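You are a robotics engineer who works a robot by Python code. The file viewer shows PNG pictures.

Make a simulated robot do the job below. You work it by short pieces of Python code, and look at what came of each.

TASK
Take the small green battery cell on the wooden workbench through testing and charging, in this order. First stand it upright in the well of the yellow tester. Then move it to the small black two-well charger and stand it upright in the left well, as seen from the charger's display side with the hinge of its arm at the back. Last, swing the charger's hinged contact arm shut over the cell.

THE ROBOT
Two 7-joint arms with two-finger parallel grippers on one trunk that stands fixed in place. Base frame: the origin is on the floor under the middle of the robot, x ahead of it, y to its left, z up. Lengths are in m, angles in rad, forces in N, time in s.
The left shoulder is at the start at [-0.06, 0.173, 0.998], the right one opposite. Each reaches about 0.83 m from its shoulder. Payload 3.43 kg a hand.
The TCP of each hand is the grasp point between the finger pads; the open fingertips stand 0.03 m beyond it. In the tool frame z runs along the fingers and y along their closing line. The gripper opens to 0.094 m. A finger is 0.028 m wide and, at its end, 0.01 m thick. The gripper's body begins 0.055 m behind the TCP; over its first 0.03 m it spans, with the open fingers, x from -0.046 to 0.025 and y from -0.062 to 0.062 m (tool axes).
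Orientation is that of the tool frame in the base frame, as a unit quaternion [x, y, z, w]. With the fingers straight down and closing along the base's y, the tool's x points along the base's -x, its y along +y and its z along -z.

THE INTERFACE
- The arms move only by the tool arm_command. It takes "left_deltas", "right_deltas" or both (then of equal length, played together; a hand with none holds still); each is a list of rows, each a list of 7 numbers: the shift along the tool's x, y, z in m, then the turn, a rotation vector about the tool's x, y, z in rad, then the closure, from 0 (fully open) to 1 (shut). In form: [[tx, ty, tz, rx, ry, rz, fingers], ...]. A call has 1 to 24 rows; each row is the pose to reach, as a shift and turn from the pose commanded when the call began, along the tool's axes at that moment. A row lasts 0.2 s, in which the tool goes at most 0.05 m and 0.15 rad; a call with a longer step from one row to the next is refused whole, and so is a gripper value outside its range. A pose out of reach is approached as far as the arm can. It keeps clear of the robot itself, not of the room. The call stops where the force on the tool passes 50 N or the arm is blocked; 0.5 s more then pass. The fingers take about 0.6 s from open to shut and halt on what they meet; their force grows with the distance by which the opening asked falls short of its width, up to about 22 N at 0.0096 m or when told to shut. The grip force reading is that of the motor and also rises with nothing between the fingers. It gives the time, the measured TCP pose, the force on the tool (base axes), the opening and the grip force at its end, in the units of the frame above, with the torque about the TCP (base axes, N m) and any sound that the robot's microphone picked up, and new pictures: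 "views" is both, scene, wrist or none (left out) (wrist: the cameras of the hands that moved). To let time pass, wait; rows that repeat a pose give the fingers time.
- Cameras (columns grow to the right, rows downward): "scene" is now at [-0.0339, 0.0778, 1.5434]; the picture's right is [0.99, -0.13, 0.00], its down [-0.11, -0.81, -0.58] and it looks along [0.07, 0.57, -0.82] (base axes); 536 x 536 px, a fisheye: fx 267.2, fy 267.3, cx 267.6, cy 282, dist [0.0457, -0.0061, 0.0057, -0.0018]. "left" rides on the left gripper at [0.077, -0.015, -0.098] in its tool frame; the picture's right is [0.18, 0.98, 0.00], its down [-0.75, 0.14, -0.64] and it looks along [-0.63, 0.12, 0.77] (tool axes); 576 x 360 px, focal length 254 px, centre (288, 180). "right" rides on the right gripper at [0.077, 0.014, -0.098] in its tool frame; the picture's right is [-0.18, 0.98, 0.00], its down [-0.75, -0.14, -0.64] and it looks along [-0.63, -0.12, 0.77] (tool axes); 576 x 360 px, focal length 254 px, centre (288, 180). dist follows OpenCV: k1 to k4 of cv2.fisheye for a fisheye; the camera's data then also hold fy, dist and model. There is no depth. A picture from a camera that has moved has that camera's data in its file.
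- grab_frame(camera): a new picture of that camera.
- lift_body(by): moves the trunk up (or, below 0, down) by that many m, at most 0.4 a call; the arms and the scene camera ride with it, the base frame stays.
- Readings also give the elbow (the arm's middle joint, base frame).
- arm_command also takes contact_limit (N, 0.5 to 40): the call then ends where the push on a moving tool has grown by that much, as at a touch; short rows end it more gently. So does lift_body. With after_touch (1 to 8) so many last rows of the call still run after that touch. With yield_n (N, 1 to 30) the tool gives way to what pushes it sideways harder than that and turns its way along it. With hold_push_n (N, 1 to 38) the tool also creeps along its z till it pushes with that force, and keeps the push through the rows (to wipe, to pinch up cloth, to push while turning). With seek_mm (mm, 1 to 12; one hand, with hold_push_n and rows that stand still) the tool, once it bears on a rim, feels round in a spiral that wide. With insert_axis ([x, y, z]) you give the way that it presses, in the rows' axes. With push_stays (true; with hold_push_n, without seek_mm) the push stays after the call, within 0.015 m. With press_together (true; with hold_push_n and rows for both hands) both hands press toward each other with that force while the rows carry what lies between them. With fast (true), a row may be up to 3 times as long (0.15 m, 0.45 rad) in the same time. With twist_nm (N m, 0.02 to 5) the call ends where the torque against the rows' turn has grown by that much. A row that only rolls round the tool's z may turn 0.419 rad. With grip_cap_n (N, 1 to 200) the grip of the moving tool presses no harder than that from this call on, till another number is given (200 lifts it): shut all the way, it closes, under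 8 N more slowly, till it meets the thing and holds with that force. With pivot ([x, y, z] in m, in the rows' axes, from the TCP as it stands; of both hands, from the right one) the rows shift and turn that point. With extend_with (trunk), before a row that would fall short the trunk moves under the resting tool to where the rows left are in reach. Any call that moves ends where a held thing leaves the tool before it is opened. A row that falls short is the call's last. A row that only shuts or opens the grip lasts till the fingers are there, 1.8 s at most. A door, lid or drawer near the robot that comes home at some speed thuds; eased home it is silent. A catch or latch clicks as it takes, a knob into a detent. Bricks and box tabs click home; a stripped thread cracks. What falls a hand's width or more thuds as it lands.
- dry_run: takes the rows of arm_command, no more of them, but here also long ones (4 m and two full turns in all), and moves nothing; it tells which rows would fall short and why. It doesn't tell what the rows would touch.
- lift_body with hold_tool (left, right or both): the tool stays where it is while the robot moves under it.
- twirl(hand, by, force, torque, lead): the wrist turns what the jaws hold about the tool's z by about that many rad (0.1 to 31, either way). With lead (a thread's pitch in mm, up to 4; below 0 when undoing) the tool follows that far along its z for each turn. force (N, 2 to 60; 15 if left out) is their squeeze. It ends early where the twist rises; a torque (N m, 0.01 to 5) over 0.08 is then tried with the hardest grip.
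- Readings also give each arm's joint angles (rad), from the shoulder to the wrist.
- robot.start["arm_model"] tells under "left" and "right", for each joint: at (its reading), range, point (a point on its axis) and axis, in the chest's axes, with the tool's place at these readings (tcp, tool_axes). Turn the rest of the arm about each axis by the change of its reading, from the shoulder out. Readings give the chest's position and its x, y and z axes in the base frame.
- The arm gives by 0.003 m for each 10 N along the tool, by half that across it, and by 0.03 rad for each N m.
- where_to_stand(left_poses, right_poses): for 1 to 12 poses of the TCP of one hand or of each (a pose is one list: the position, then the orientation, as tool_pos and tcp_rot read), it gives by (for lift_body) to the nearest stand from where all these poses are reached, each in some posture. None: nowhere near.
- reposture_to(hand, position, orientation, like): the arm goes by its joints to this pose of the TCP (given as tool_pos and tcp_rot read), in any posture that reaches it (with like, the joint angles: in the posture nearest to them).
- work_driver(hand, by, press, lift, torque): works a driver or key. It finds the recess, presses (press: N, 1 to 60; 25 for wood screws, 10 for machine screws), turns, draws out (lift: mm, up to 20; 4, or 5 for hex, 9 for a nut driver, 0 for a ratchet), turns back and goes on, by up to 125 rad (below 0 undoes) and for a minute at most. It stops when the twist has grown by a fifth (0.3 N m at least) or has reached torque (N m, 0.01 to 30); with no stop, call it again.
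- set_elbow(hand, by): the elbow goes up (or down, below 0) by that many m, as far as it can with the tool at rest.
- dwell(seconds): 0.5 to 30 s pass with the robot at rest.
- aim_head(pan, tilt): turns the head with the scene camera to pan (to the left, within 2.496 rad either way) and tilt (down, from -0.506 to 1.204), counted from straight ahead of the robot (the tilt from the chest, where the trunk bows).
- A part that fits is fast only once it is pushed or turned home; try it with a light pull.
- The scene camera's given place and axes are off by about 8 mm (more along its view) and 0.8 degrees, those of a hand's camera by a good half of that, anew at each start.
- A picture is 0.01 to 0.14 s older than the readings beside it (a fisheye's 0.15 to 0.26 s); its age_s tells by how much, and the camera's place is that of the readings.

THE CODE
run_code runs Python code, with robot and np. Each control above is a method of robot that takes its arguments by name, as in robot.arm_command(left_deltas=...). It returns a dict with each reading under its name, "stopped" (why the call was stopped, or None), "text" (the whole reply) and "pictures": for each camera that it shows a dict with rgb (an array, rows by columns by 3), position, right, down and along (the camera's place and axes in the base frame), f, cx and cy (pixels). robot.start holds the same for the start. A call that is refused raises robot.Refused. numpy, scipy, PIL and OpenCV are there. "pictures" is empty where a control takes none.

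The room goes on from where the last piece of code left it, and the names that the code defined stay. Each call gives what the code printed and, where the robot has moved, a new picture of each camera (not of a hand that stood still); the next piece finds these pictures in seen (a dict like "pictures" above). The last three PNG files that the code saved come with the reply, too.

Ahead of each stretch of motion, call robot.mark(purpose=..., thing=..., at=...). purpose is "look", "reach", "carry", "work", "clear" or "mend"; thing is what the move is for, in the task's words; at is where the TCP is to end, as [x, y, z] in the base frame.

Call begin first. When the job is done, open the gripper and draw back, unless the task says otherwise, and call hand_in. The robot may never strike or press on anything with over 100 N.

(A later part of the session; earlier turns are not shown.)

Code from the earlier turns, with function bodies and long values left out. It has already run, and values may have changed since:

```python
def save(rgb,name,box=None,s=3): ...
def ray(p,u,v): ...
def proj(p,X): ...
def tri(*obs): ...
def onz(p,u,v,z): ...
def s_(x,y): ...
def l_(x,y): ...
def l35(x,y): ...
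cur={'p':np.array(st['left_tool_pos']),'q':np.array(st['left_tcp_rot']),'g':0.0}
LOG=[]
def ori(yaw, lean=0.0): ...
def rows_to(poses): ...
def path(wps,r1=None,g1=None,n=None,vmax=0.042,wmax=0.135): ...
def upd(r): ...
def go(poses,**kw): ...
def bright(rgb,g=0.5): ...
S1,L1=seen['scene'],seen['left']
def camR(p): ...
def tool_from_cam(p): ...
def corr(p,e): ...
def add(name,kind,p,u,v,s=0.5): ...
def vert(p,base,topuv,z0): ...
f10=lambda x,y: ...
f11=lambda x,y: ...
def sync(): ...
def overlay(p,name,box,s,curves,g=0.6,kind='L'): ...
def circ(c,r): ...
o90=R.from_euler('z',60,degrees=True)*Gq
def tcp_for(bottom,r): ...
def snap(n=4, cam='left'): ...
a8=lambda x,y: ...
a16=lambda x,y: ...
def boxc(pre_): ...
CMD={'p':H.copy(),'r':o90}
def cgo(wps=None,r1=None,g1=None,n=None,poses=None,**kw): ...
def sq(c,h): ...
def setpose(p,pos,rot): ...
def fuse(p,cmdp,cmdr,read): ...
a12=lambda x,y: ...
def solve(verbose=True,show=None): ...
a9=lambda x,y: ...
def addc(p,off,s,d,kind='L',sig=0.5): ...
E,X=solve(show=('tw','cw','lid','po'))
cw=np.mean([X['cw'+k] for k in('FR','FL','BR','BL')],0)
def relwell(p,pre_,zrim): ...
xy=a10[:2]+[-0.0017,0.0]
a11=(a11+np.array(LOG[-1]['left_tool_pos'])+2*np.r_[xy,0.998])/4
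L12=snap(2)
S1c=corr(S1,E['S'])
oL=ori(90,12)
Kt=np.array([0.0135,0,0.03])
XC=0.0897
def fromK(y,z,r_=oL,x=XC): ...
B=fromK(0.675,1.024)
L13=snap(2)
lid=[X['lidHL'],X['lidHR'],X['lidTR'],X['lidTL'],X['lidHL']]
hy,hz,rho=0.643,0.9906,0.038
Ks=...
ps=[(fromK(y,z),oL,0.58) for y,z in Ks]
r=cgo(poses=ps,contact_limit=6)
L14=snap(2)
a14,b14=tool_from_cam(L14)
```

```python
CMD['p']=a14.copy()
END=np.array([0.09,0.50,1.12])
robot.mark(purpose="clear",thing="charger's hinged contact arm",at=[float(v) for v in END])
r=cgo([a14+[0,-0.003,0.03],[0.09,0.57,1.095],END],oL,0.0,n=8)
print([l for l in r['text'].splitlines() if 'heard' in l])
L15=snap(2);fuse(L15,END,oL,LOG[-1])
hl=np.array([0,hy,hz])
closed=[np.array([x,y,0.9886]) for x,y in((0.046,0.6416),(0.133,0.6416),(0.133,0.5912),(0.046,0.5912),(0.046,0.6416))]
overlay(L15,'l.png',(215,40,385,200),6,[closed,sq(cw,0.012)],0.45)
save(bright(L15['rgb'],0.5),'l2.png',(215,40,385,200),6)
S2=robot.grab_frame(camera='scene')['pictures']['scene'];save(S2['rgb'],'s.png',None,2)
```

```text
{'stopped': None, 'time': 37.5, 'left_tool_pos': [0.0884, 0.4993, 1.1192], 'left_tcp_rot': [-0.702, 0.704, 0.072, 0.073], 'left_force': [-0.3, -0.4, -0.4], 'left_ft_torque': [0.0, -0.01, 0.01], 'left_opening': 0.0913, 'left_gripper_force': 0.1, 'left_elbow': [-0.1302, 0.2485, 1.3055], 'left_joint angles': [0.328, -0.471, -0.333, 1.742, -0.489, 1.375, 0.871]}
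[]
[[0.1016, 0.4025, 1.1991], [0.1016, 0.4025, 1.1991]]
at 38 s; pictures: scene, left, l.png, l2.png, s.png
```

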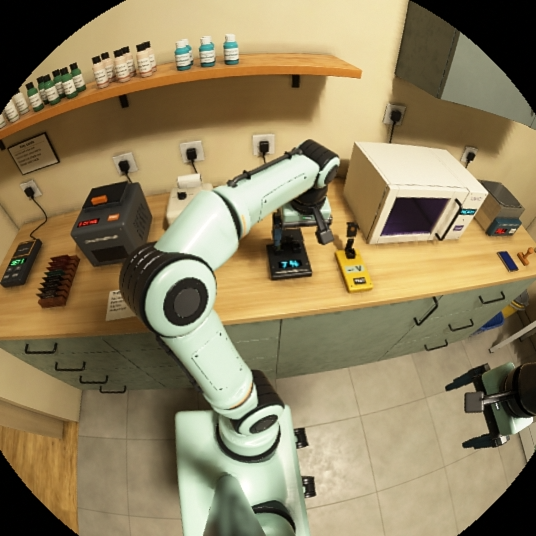

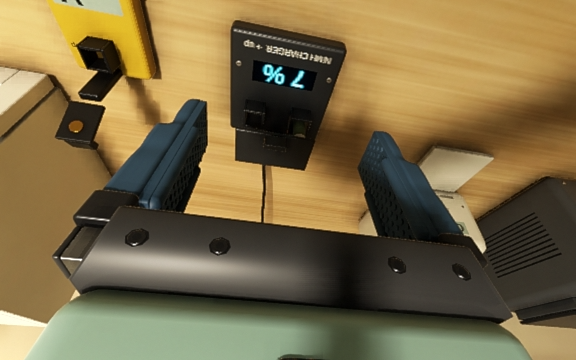

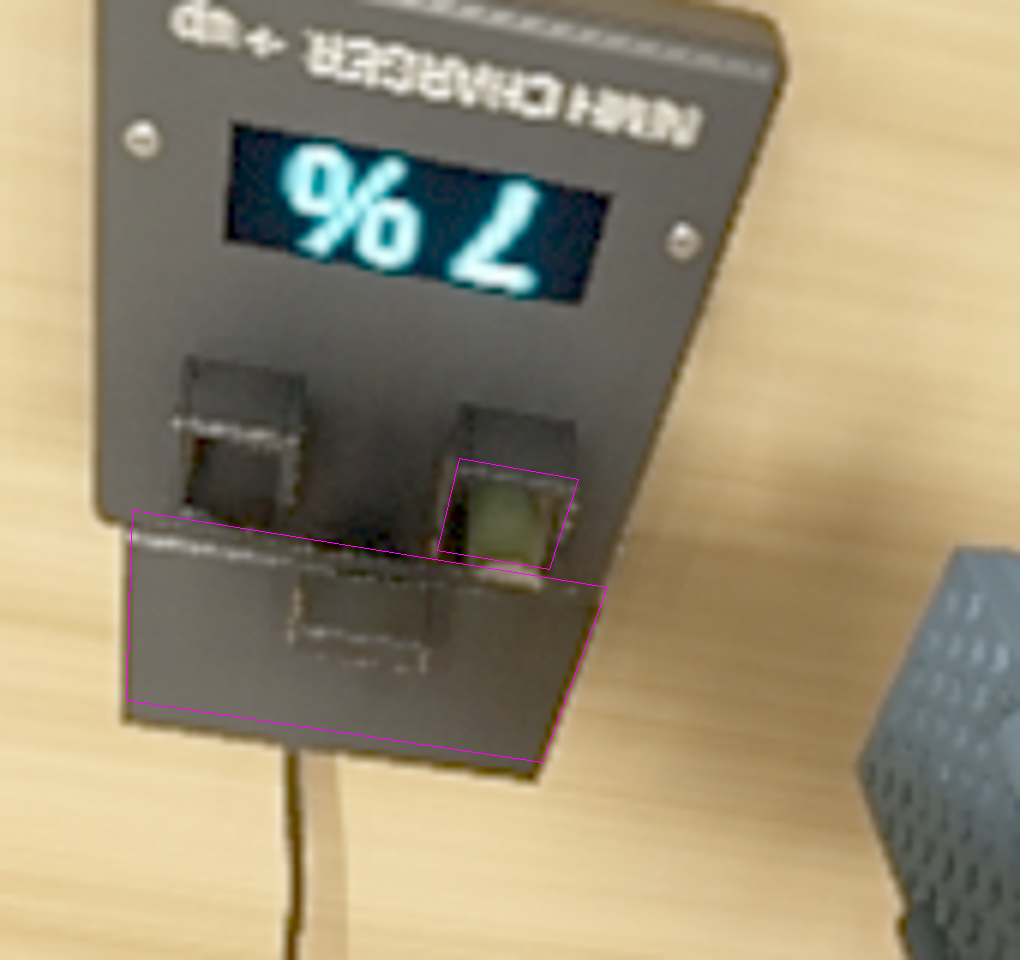

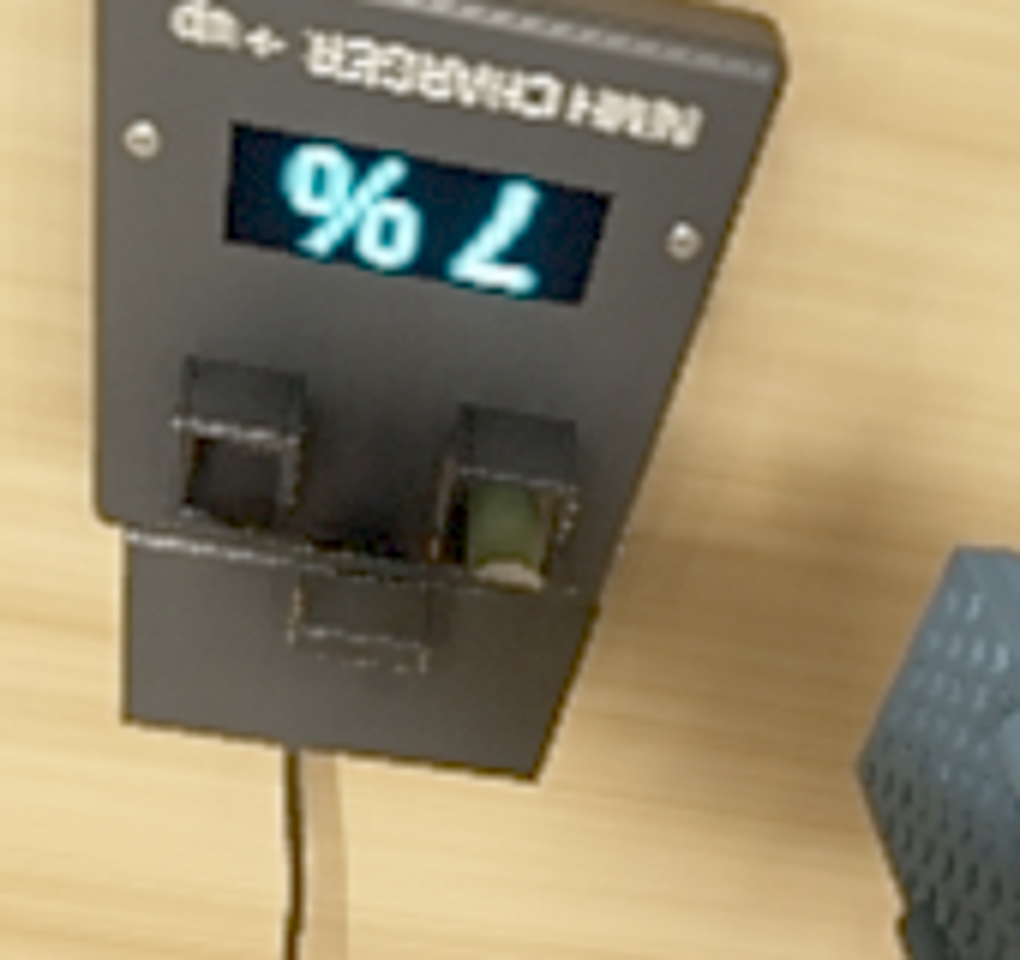

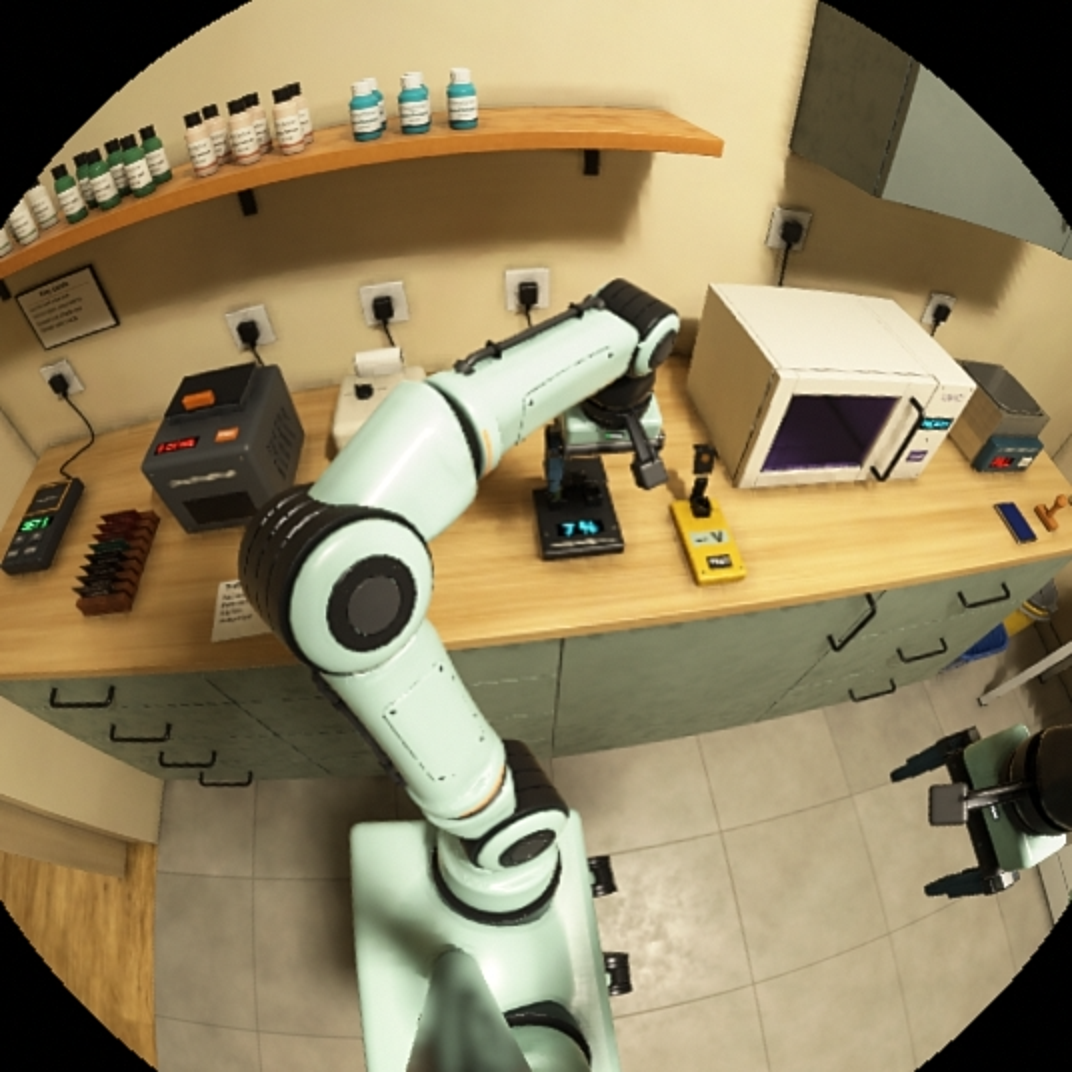

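Request:
hand_in()

```text
Handed in.
```

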